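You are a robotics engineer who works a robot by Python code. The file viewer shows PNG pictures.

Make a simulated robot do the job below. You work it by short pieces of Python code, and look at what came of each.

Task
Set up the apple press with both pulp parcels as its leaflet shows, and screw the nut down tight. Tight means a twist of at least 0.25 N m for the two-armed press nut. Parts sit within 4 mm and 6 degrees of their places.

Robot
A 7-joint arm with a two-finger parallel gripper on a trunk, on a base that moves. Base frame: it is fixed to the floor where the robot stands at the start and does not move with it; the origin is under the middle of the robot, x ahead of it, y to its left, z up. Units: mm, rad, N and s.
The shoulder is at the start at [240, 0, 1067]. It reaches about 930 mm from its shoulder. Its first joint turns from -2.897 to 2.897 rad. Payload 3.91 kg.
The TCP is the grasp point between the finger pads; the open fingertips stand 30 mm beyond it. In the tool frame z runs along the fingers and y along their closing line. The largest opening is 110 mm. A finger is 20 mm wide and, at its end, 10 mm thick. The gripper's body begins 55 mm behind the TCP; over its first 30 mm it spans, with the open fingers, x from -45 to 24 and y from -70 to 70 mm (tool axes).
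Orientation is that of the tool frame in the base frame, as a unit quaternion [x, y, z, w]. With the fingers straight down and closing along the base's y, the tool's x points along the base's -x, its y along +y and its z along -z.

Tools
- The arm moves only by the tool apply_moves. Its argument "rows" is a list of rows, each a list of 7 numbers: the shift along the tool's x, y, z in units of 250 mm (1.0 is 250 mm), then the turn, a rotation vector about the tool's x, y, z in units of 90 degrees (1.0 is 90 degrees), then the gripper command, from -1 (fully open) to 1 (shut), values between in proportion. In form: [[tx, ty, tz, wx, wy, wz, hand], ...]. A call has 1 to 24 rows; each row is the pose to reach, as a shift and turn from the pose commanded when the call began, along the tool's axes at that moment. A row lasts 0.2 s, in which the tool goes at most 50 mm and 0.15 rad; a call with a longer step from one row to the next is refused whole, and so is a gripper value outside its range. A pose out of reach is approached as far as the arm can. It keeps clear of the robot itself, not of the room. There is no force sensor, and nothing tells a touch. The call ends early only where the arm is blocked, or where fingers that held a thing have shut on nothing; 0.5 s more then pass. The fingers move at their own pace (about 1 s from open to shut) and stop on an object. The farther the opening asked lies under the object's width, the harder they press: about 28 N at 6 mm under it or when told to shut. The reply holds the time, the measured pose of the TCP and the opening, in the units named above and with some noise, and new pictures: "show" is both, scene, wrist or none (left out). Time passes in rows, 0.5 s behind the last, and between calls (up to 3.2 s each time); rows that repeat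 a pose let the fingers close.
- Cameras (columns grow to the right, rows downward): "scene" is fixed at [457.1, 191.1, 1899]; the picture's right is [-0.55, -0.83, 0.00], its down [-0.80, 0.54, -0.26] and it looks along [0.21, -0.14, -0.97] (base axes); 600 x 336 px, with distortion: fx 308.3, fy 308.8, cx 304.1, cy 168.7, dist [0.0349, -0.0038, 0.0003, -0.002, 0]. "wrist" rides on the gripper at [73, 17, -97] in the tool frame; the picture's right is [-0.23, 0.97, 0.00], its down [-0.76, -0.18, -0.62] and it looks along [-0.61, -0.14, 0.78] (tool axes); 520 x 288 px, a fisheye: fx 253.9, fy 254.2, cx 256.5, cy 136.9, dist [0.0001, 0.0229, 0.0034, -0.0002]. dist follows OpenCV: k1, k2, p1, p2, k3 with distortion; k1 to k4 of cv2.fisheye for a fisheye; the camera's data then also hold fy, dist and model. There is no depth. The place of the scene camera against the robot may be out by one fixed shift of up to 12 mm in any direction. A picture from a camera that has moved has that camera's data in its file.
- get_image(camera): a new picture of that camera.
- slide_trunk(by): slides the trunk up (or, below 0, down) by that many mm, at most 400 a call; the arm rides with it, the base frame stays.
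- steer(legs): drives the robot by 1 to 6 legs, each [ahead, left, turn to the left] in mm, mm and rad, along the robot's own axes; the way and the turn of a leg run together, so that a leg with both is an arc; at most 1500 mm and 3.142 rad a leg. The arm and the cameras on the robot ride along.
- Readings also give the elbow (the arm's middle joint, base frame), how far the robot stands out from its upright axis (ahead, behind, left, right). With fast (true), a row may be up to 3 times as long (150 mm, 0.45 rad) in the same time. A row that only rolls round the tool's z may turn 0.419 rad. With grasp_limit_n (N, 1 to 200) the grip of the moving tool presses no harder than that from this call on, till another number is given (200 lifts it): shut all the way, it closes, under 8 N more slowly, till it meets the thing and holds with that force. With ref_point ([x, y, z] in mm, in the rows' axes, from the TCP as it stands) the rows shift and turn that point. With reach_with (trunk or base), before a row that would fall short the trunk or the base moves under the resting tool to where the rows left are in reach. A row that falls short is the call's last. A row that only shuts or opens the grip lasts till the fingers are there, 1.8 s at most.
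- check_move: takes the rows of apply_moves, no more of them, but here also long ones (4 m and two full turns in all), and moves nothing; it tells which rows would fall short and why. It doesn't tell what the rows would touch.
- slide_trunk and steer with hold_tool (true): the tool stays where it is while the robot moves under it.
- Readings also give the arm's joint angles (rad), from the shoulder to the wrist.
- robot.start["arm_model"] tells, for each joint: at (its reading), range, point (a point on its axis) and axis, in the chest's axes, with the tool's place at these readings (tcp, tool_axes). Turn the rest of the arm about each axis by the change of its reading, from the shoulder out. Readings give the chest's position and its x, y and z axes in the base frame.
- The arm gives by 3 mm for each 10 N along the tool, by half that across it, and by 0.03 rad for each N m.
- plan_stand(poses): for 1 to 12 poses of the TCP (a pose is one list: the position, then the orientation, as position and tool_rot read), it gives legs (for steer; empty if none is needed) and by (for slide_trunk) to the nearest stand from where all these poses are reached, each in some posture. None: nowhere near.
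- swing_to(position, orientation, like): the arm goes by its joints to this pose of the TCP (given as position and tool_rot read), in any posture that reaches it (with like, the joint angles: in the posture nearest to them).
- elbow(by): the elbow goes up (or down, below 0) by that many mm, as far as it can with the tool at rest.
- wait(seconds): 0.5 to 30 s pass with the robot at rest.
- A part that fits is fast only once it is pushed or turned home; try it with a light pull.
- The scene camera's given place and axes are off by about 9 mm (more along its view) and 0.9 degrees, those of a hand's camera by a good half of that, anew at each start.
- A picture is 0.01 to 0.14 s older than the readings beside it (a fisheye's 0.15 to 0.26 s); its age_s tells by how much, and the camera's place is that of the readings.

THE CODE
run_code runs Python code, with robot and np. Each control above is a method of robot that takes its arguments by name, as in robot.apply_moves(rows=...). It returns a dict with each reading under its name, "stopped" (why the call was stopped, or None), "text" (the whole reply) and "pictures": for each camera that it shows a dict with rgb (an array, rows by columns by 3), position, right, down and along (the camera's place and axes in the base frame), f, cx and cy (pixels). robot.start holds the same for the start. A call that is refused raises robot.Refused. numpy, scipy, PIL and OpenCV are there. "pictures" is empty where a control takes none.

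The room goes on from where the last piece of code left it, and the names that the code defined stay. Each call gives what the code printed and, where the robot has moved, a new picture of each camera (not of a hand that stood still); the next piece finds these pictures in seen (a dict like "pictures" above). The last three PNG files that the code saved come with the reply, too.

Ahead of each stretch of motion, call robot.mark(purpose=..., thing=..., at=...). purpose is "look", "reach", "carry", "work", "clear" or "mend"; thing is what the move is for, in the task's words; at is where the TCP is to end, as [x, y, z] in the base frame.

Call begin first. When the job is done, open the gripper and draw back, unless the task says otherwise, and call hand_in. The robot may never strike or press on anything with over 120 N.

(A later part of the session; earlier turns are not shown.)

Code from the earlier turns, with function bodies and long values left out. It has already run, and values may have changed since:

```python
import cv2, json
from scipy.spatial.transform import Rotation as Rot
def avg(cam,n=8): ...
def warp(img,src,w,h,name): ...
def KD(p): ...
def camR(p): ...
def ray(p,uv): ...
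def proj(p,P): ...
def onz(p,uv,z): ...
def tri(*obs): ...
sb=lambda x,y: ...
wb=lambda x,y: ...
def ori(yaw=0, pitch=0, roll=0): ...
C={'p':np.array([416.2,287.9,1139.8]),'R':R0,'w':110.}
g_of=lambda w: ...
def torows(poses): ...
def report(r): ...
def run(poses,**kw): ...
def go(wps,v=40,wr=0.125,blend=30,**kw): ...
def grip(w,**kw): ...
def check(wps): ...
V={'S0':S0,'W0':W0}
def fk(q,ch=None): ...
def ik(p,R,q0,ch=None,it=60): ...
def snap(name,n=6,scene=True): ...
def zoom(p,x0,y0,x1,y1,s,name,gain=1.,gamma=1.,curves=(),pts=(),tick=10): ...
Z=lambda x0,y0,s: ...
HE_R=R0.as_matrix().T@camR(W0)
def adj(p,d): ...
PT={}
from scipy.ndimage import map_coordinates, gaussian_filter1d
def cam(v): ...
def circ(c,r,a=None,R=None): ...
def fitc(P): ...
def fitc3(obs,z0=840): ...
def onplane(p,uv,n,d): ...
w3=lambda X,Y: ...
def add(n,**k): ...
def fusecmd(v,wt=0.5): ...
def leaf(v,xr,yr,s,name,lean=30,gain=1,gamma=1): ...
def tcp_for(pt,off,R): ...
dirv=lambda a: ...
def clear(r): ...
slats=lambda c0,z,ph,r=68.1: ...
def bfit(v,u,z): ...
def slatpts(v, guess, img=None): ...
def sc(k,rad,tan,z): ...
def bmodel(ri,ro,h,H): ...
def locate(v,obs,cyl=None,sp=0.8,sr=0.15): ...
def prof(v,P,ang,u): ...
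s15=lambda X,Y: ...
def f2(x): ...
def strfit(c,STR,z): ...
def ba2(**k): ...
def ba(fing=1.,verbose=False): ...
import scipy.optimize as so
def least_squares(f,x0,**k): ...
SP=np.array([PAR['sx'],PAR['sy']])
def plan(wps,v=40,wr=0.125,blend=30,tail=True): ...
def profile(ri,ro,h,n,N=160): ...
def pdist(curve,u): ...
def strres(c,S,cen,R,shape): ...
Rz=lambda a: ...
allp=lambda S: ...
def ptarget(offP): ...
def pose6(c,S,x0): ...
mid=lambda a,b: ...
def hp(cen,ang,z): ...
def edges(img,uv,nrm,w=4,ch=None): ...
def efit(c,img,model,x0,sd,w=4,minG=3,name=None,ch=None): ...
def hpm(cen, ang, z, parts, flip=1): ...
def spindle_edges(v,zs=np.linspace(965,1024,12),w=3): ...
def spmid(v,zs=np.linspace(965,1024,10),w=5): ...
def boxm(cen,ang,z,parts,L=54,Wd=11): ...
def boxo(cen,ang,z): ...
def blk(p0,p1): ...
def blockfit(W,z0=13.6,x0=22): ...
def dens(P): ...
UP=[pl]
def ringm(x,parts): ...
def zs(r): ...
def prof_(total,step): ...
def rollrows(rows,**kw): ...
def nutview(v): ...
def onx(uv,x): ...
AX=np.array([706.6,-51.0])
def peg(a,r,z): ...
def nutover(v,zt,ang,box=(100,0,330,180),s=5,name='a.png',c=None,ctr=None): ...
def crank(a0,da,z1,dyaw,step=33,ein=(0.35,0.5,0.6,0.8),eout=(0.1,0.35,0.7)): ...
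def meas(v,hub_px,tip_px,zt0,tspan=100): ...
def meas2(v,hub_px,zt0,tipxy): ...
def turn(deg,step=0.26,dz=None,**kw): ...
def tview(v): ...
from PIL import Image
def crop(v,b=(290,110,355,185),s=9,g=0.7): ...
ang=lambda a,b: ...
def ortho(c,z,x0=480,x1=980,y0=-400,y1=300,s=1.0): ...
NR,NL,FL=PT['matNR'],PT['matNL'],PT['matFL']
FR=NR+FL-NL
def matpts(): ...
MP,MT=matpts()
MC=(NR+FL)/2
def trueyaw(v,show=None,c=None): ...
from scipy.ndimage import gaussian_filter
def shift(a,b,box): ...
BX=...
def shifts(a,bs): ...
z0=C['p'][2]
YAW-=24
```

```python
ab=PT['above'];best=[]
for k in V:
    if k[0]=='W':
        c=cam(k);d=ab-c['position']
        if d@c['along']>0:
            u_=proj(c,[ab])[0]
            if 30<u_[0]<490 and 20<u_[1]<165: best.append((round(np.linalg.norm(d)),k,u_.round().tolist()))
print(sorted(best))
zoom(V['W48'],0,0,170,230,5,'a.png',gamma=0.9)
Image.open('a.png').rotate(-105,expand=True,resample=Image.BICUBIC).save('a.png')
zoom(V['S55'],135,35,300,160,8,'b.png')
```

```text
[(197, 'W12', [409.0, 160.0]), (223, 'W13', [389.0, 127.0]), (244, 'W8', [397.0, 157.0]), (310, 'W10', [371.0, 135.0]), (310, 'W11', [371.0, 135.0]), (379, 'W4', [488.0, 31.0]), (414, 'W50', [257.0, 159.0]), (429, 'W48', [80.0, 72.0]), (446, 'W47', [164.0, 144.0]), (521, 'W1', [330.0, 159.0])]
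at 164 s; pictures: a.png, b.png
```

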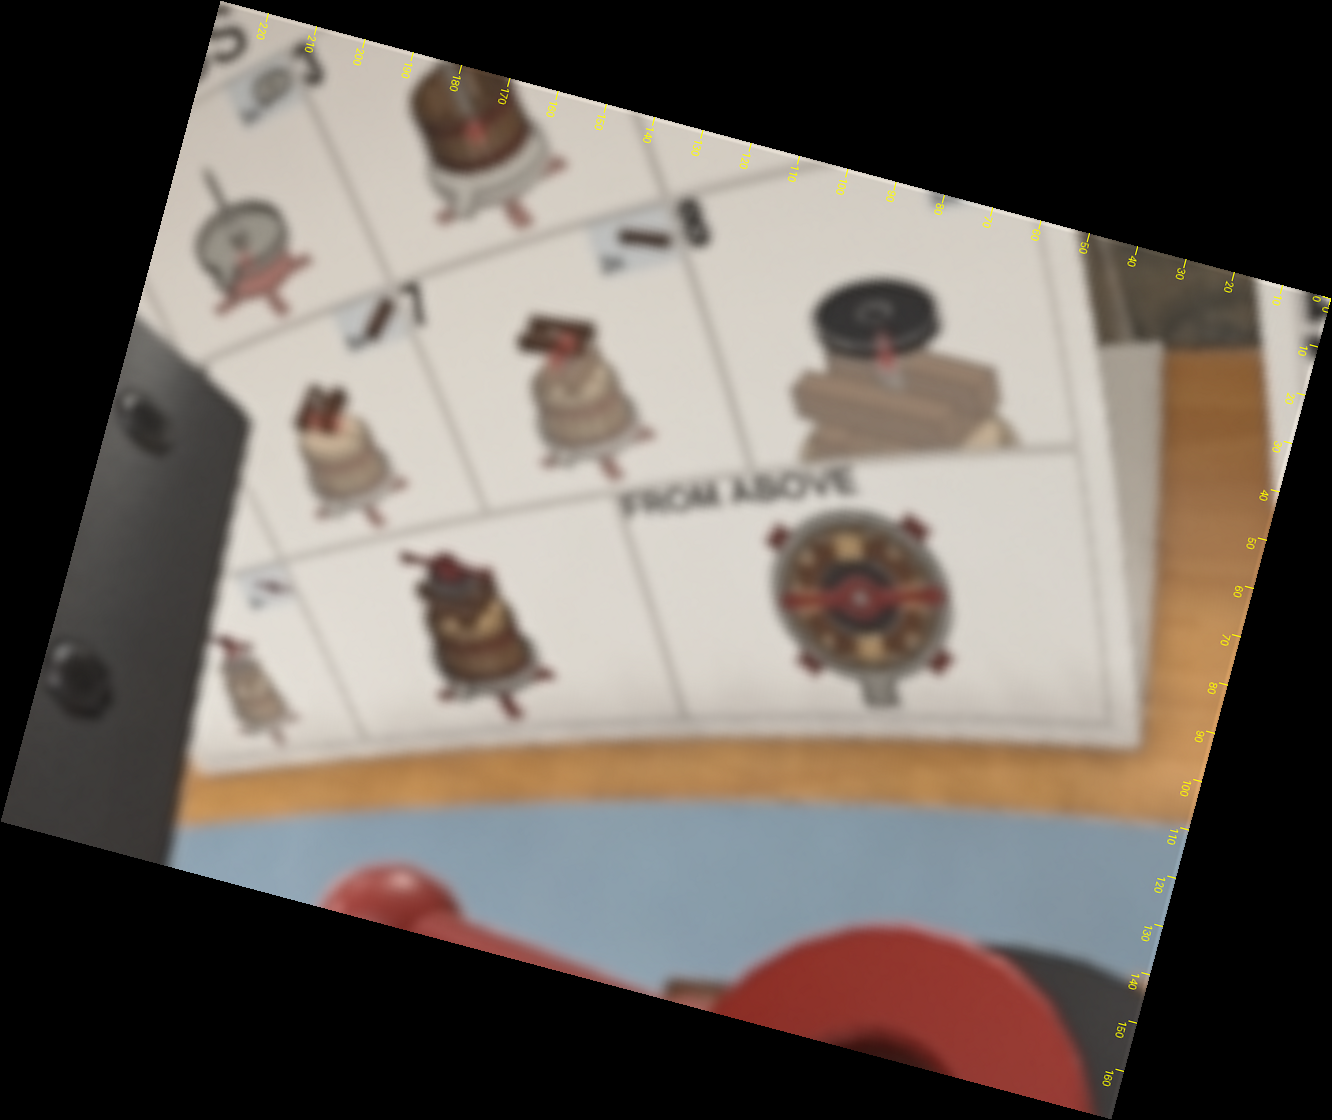

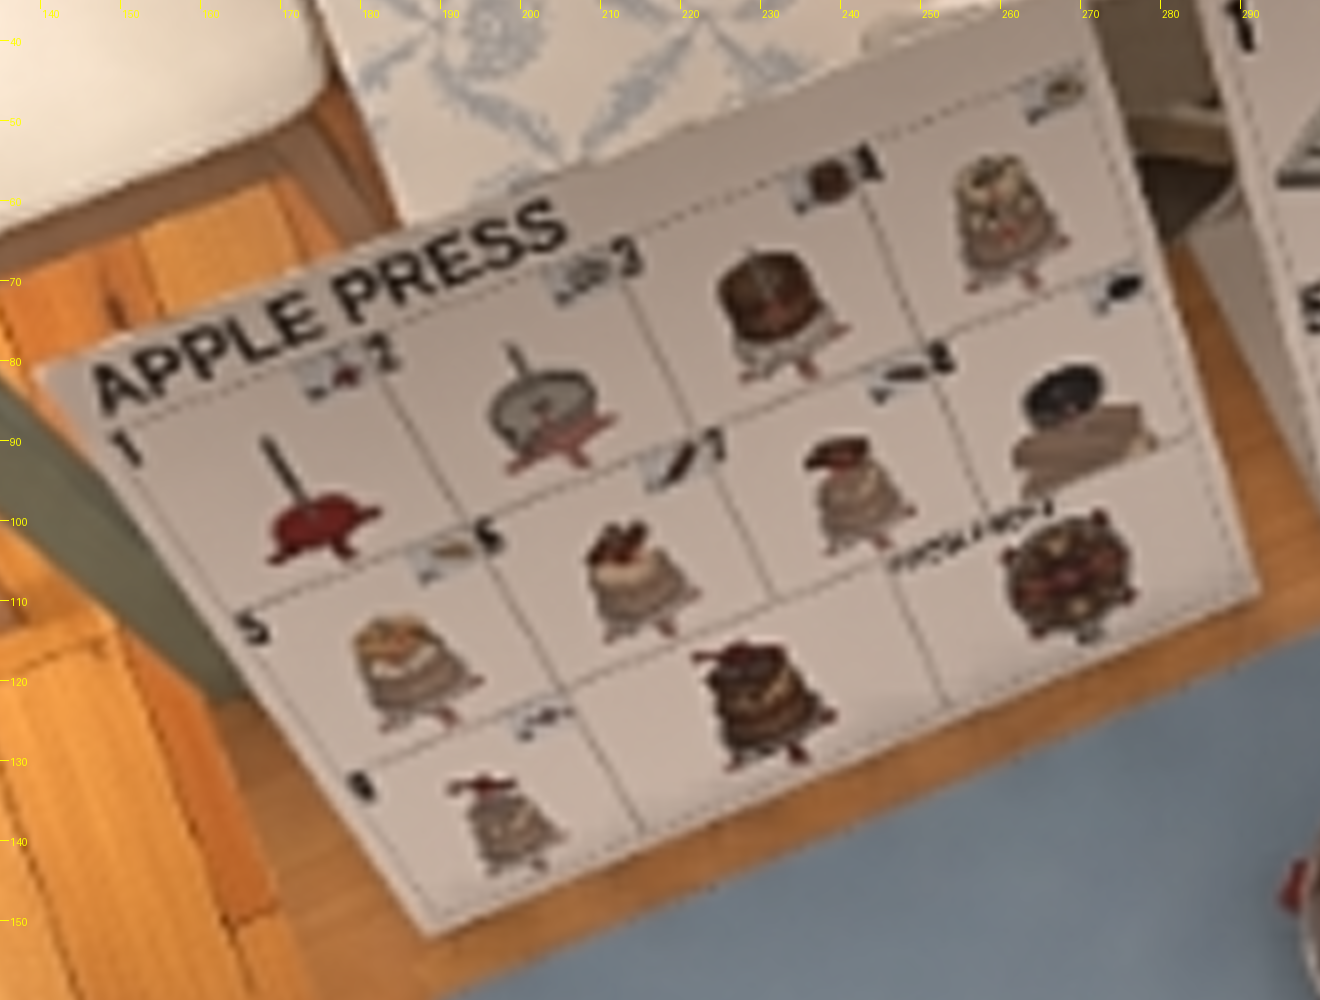

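```python
END=np.array([665.,-200.,1135.])
robot.mark(purpose='clear',thing='two-armed press nut',at=END.tolist())
r=grip(56); zs(r); snap('56'); fusecmd('W56')
ps=plan([(np.r_[AX,1110],None,70),(END,ori(-262),100)],v=36,blend=25)
t=robot.check_move(rows=torows(ps))['text'];print(t,len(ps));print(np.round([p[0] for p in ps[:5]]))
if 'every row' in t and r['gripper_width']>50:
    run(ps); snap('57'); fusecmd('W57')
    zoom(V['W57'],130,20,390,200,5,'a.png',gamma=0.7)
    zoom(V['S57'],285,100,365,185,10,'b.png',gamma=0.8,curves=[proj(cam('S29'),boxo(q,80,1000)) for q in UP])
trueyaw('56')
```

```text
t 164.6 pos [704.8, -52.0, 1051.2] err [-1.8  -1.    1.19] rot err(deg) [-0.03 -0.11  0.26] w 56.2 stopped None 
   q [1.086, 1.873, -1.539, 1.895, -1.278, 1.503, 1.342] elbow [433.7, -287.9, 1268.5] chest [139.6, 0.6, 1161.2]
z cmd 1050.0111111111112 read 1051.2 cam 1049.4 fk 1050.9 | yaw err [0.26 0.25 0.2 ] ["joints allow a turn about the tool's z of: [1.745, -4.363]"]
cam [ 759.2 -102.3 1146.4] from cmd [ 760.42 -103.17 1147.01]
every row is in reach 11
[[ 707.  -51. 1066.]
 [ 706.  -52. 1095.]
 [ 703.  -64. 1112.]
 [ 697.  -85. 1116.]
 [ 691. -106. 1119.]]
t 167.1 pos [663.7, -199.3, 1134.7] err [-1.3  0.7 -0.3] rot err(deg) [ 0.17 -0.15  0.03] w 99.9 stopped None 
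   q [1.421, 1.967, -1.407, 1.805, -1.147, 1.625, 1.861] elbow [323.0, -322.5, 1303.5] chest [139.6, 0.5, 1161.1]
cam [ 655.6 -275.4 1231.7] from cmd [ 658.33 -274.66 1232.  ]
56 corr [-0.02 -0.02  0.43  1.11 -3.57  1.14] n 148 res 0.01 true-cmd yaw 0.68
at 167 s; pictures: scene, wrist, a.png, b.png
```

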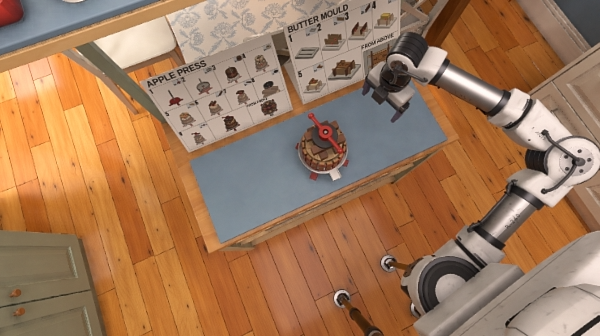

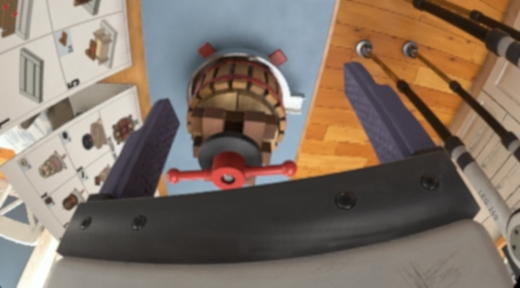

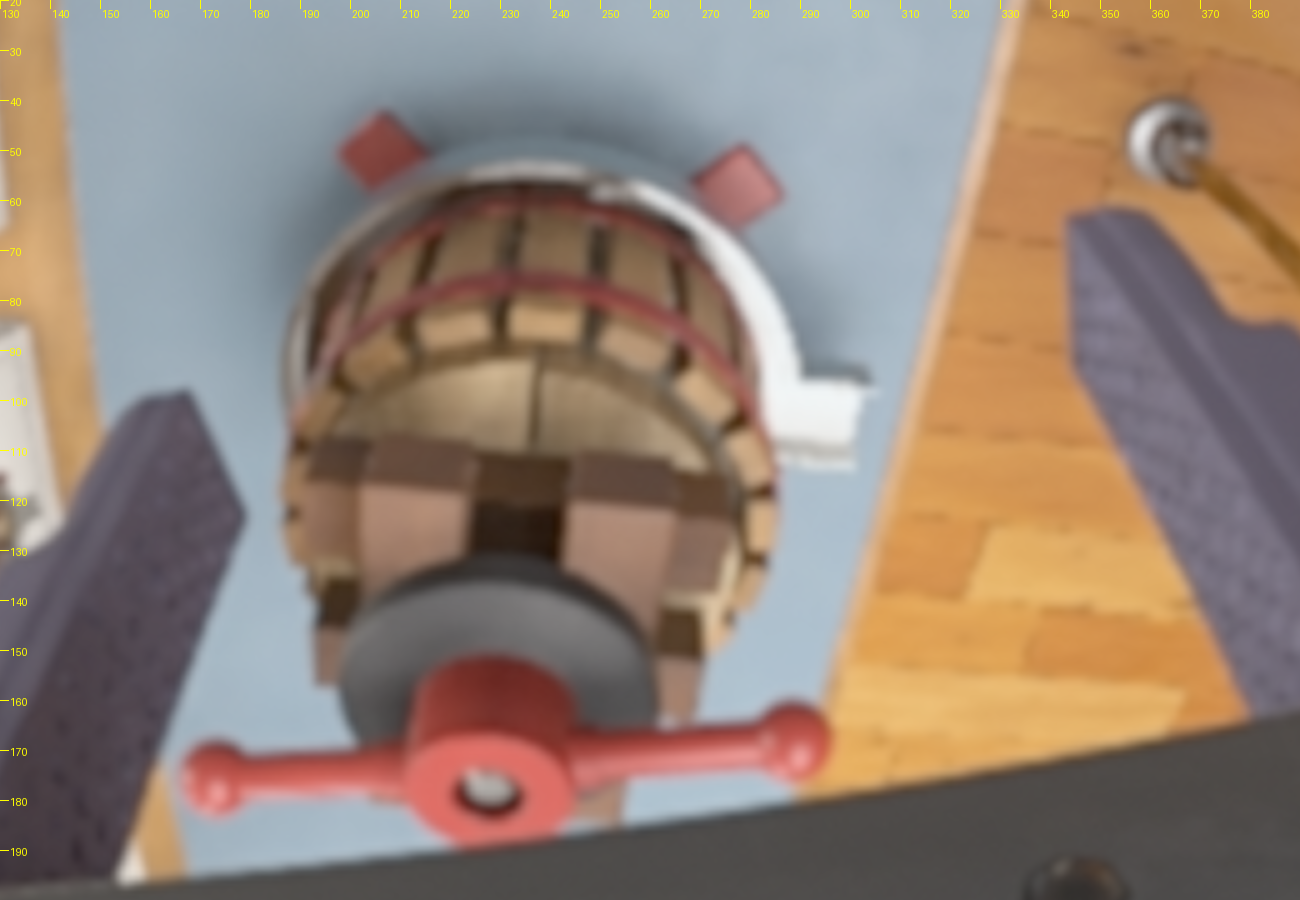

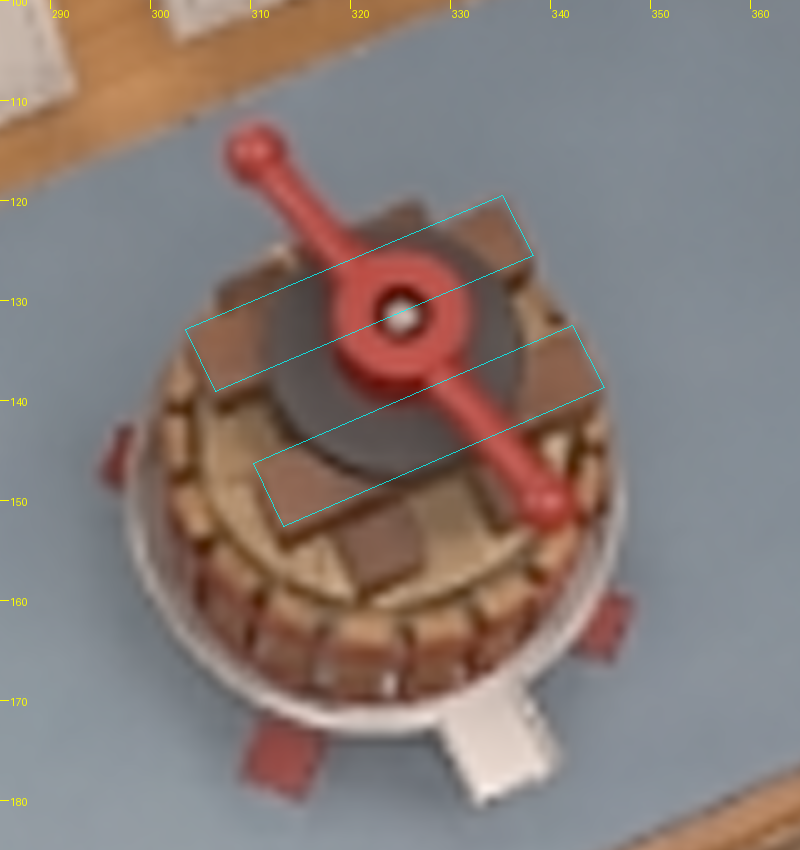

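```python
def ballc(v):
    a=V[v]['rgb'].astype(float);red=(a[...,0]-a[...,1])/(a.sum(2)+1);c=cam('S29')
    an=np.arange(170,196,0.1);out=[]
    for rr in (45,55,70):
        uv=proj(c,[np.r_[SP,1028]+rr*dirv(t) for t in an]);p=map_coordinates(red,[uv[:,1],uv[:,0]],order=3);w=np.clip(p-(p.max()*0.6+p.min()*0.4),0,None);out.append((w*an).sum()/w.sum())
    return np.round(out,2)
for v in('S54','S55','S56','S57'): print(v,ballc(v))
shifts('S49',['S57'])
c=cam('W57');t=onz(c,[(227.6,177.3)],1036.5)[0];print('tip',t);c=dict(c);c['position']=c['position']-np.r_[t[:2]-SP,0]
nutover('57',1039.5,3,box=(160,90,305,195),s=8,c=c)
Image.fromarray(np.clip(np.vstack([cv2.resize(np.asarray(p['rgb'],np.float32),None,fx=2,fy=2,interpolation=cv2.INTER_CUBIC) for p in (robot.start['pictures']['scene'],V['S57'])]),0,255).astype(np.uint8)).save('b.png')
```

```text
S54 [184.26 185.88 183.98]
S55 [182.55 186.8  182.9 ]
S56 [182.47 186.07 183.81]
S57 [181.96 184.59 183.61]
S49 S57 {'footNL': [-0.03, 0.01], 'footNR': [0.05, 0.01], 'footFL': [0.05, -0.03], 'spout': [0.08, 0.02], 'basket': [-0.02, -0.0], 'upblk': [-0.14, 0.01], 'lowblk': [0.19, 0.06], 'leaflet': [-0.0, 0.0], 'matcorner': [-0.0, 0.0]}
tip [ 706.97  -54.54 1036.5 ]
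at 167 s; pictures: a.png, b.png
```

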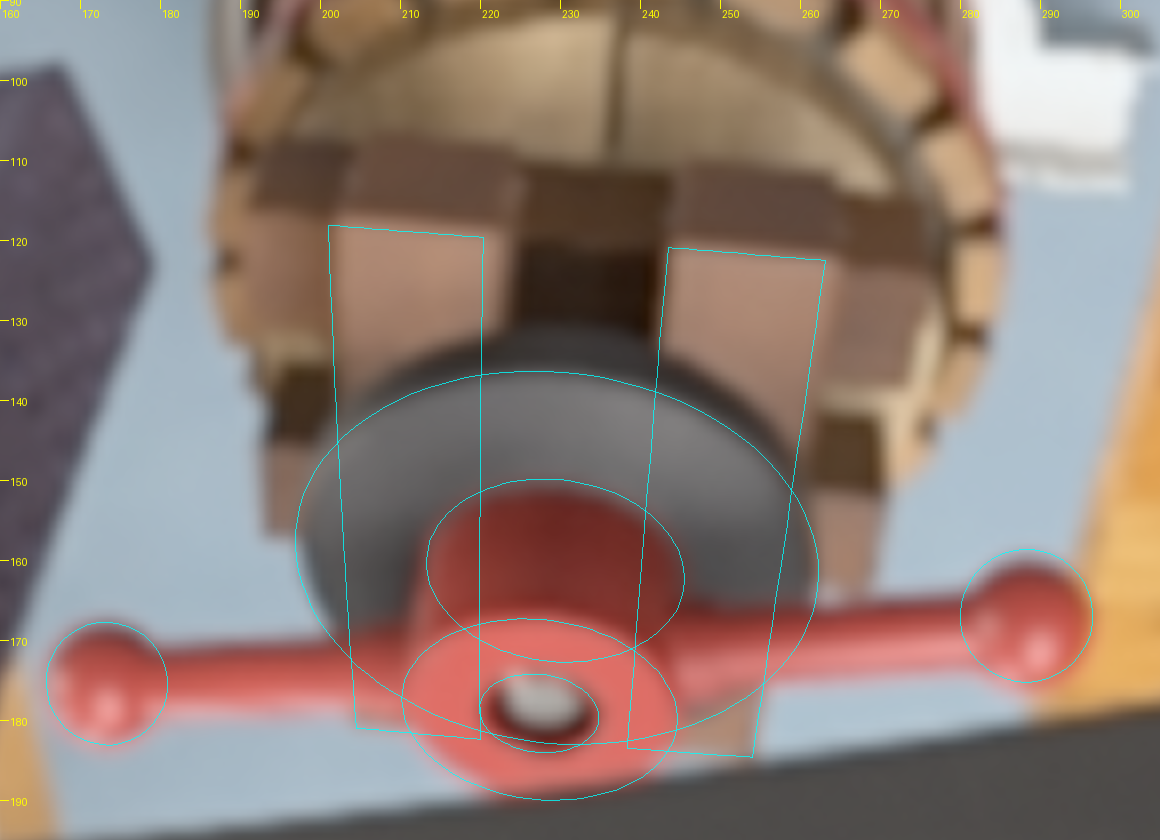

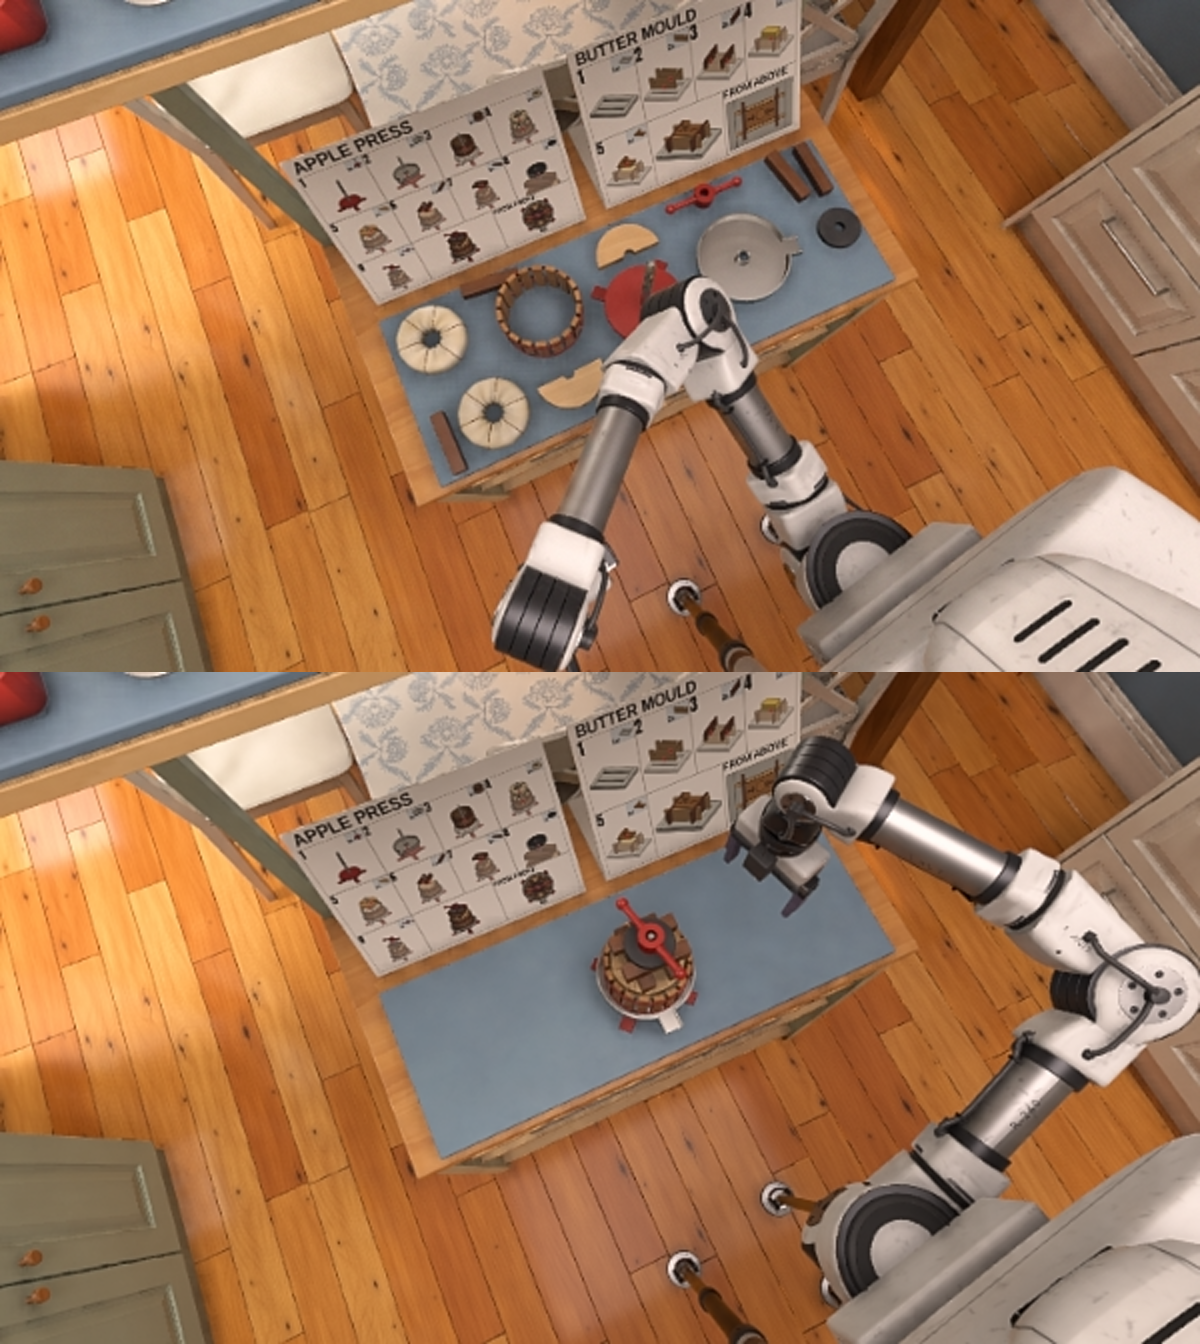

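Request:
hand_in()

```text
Handed in.
```

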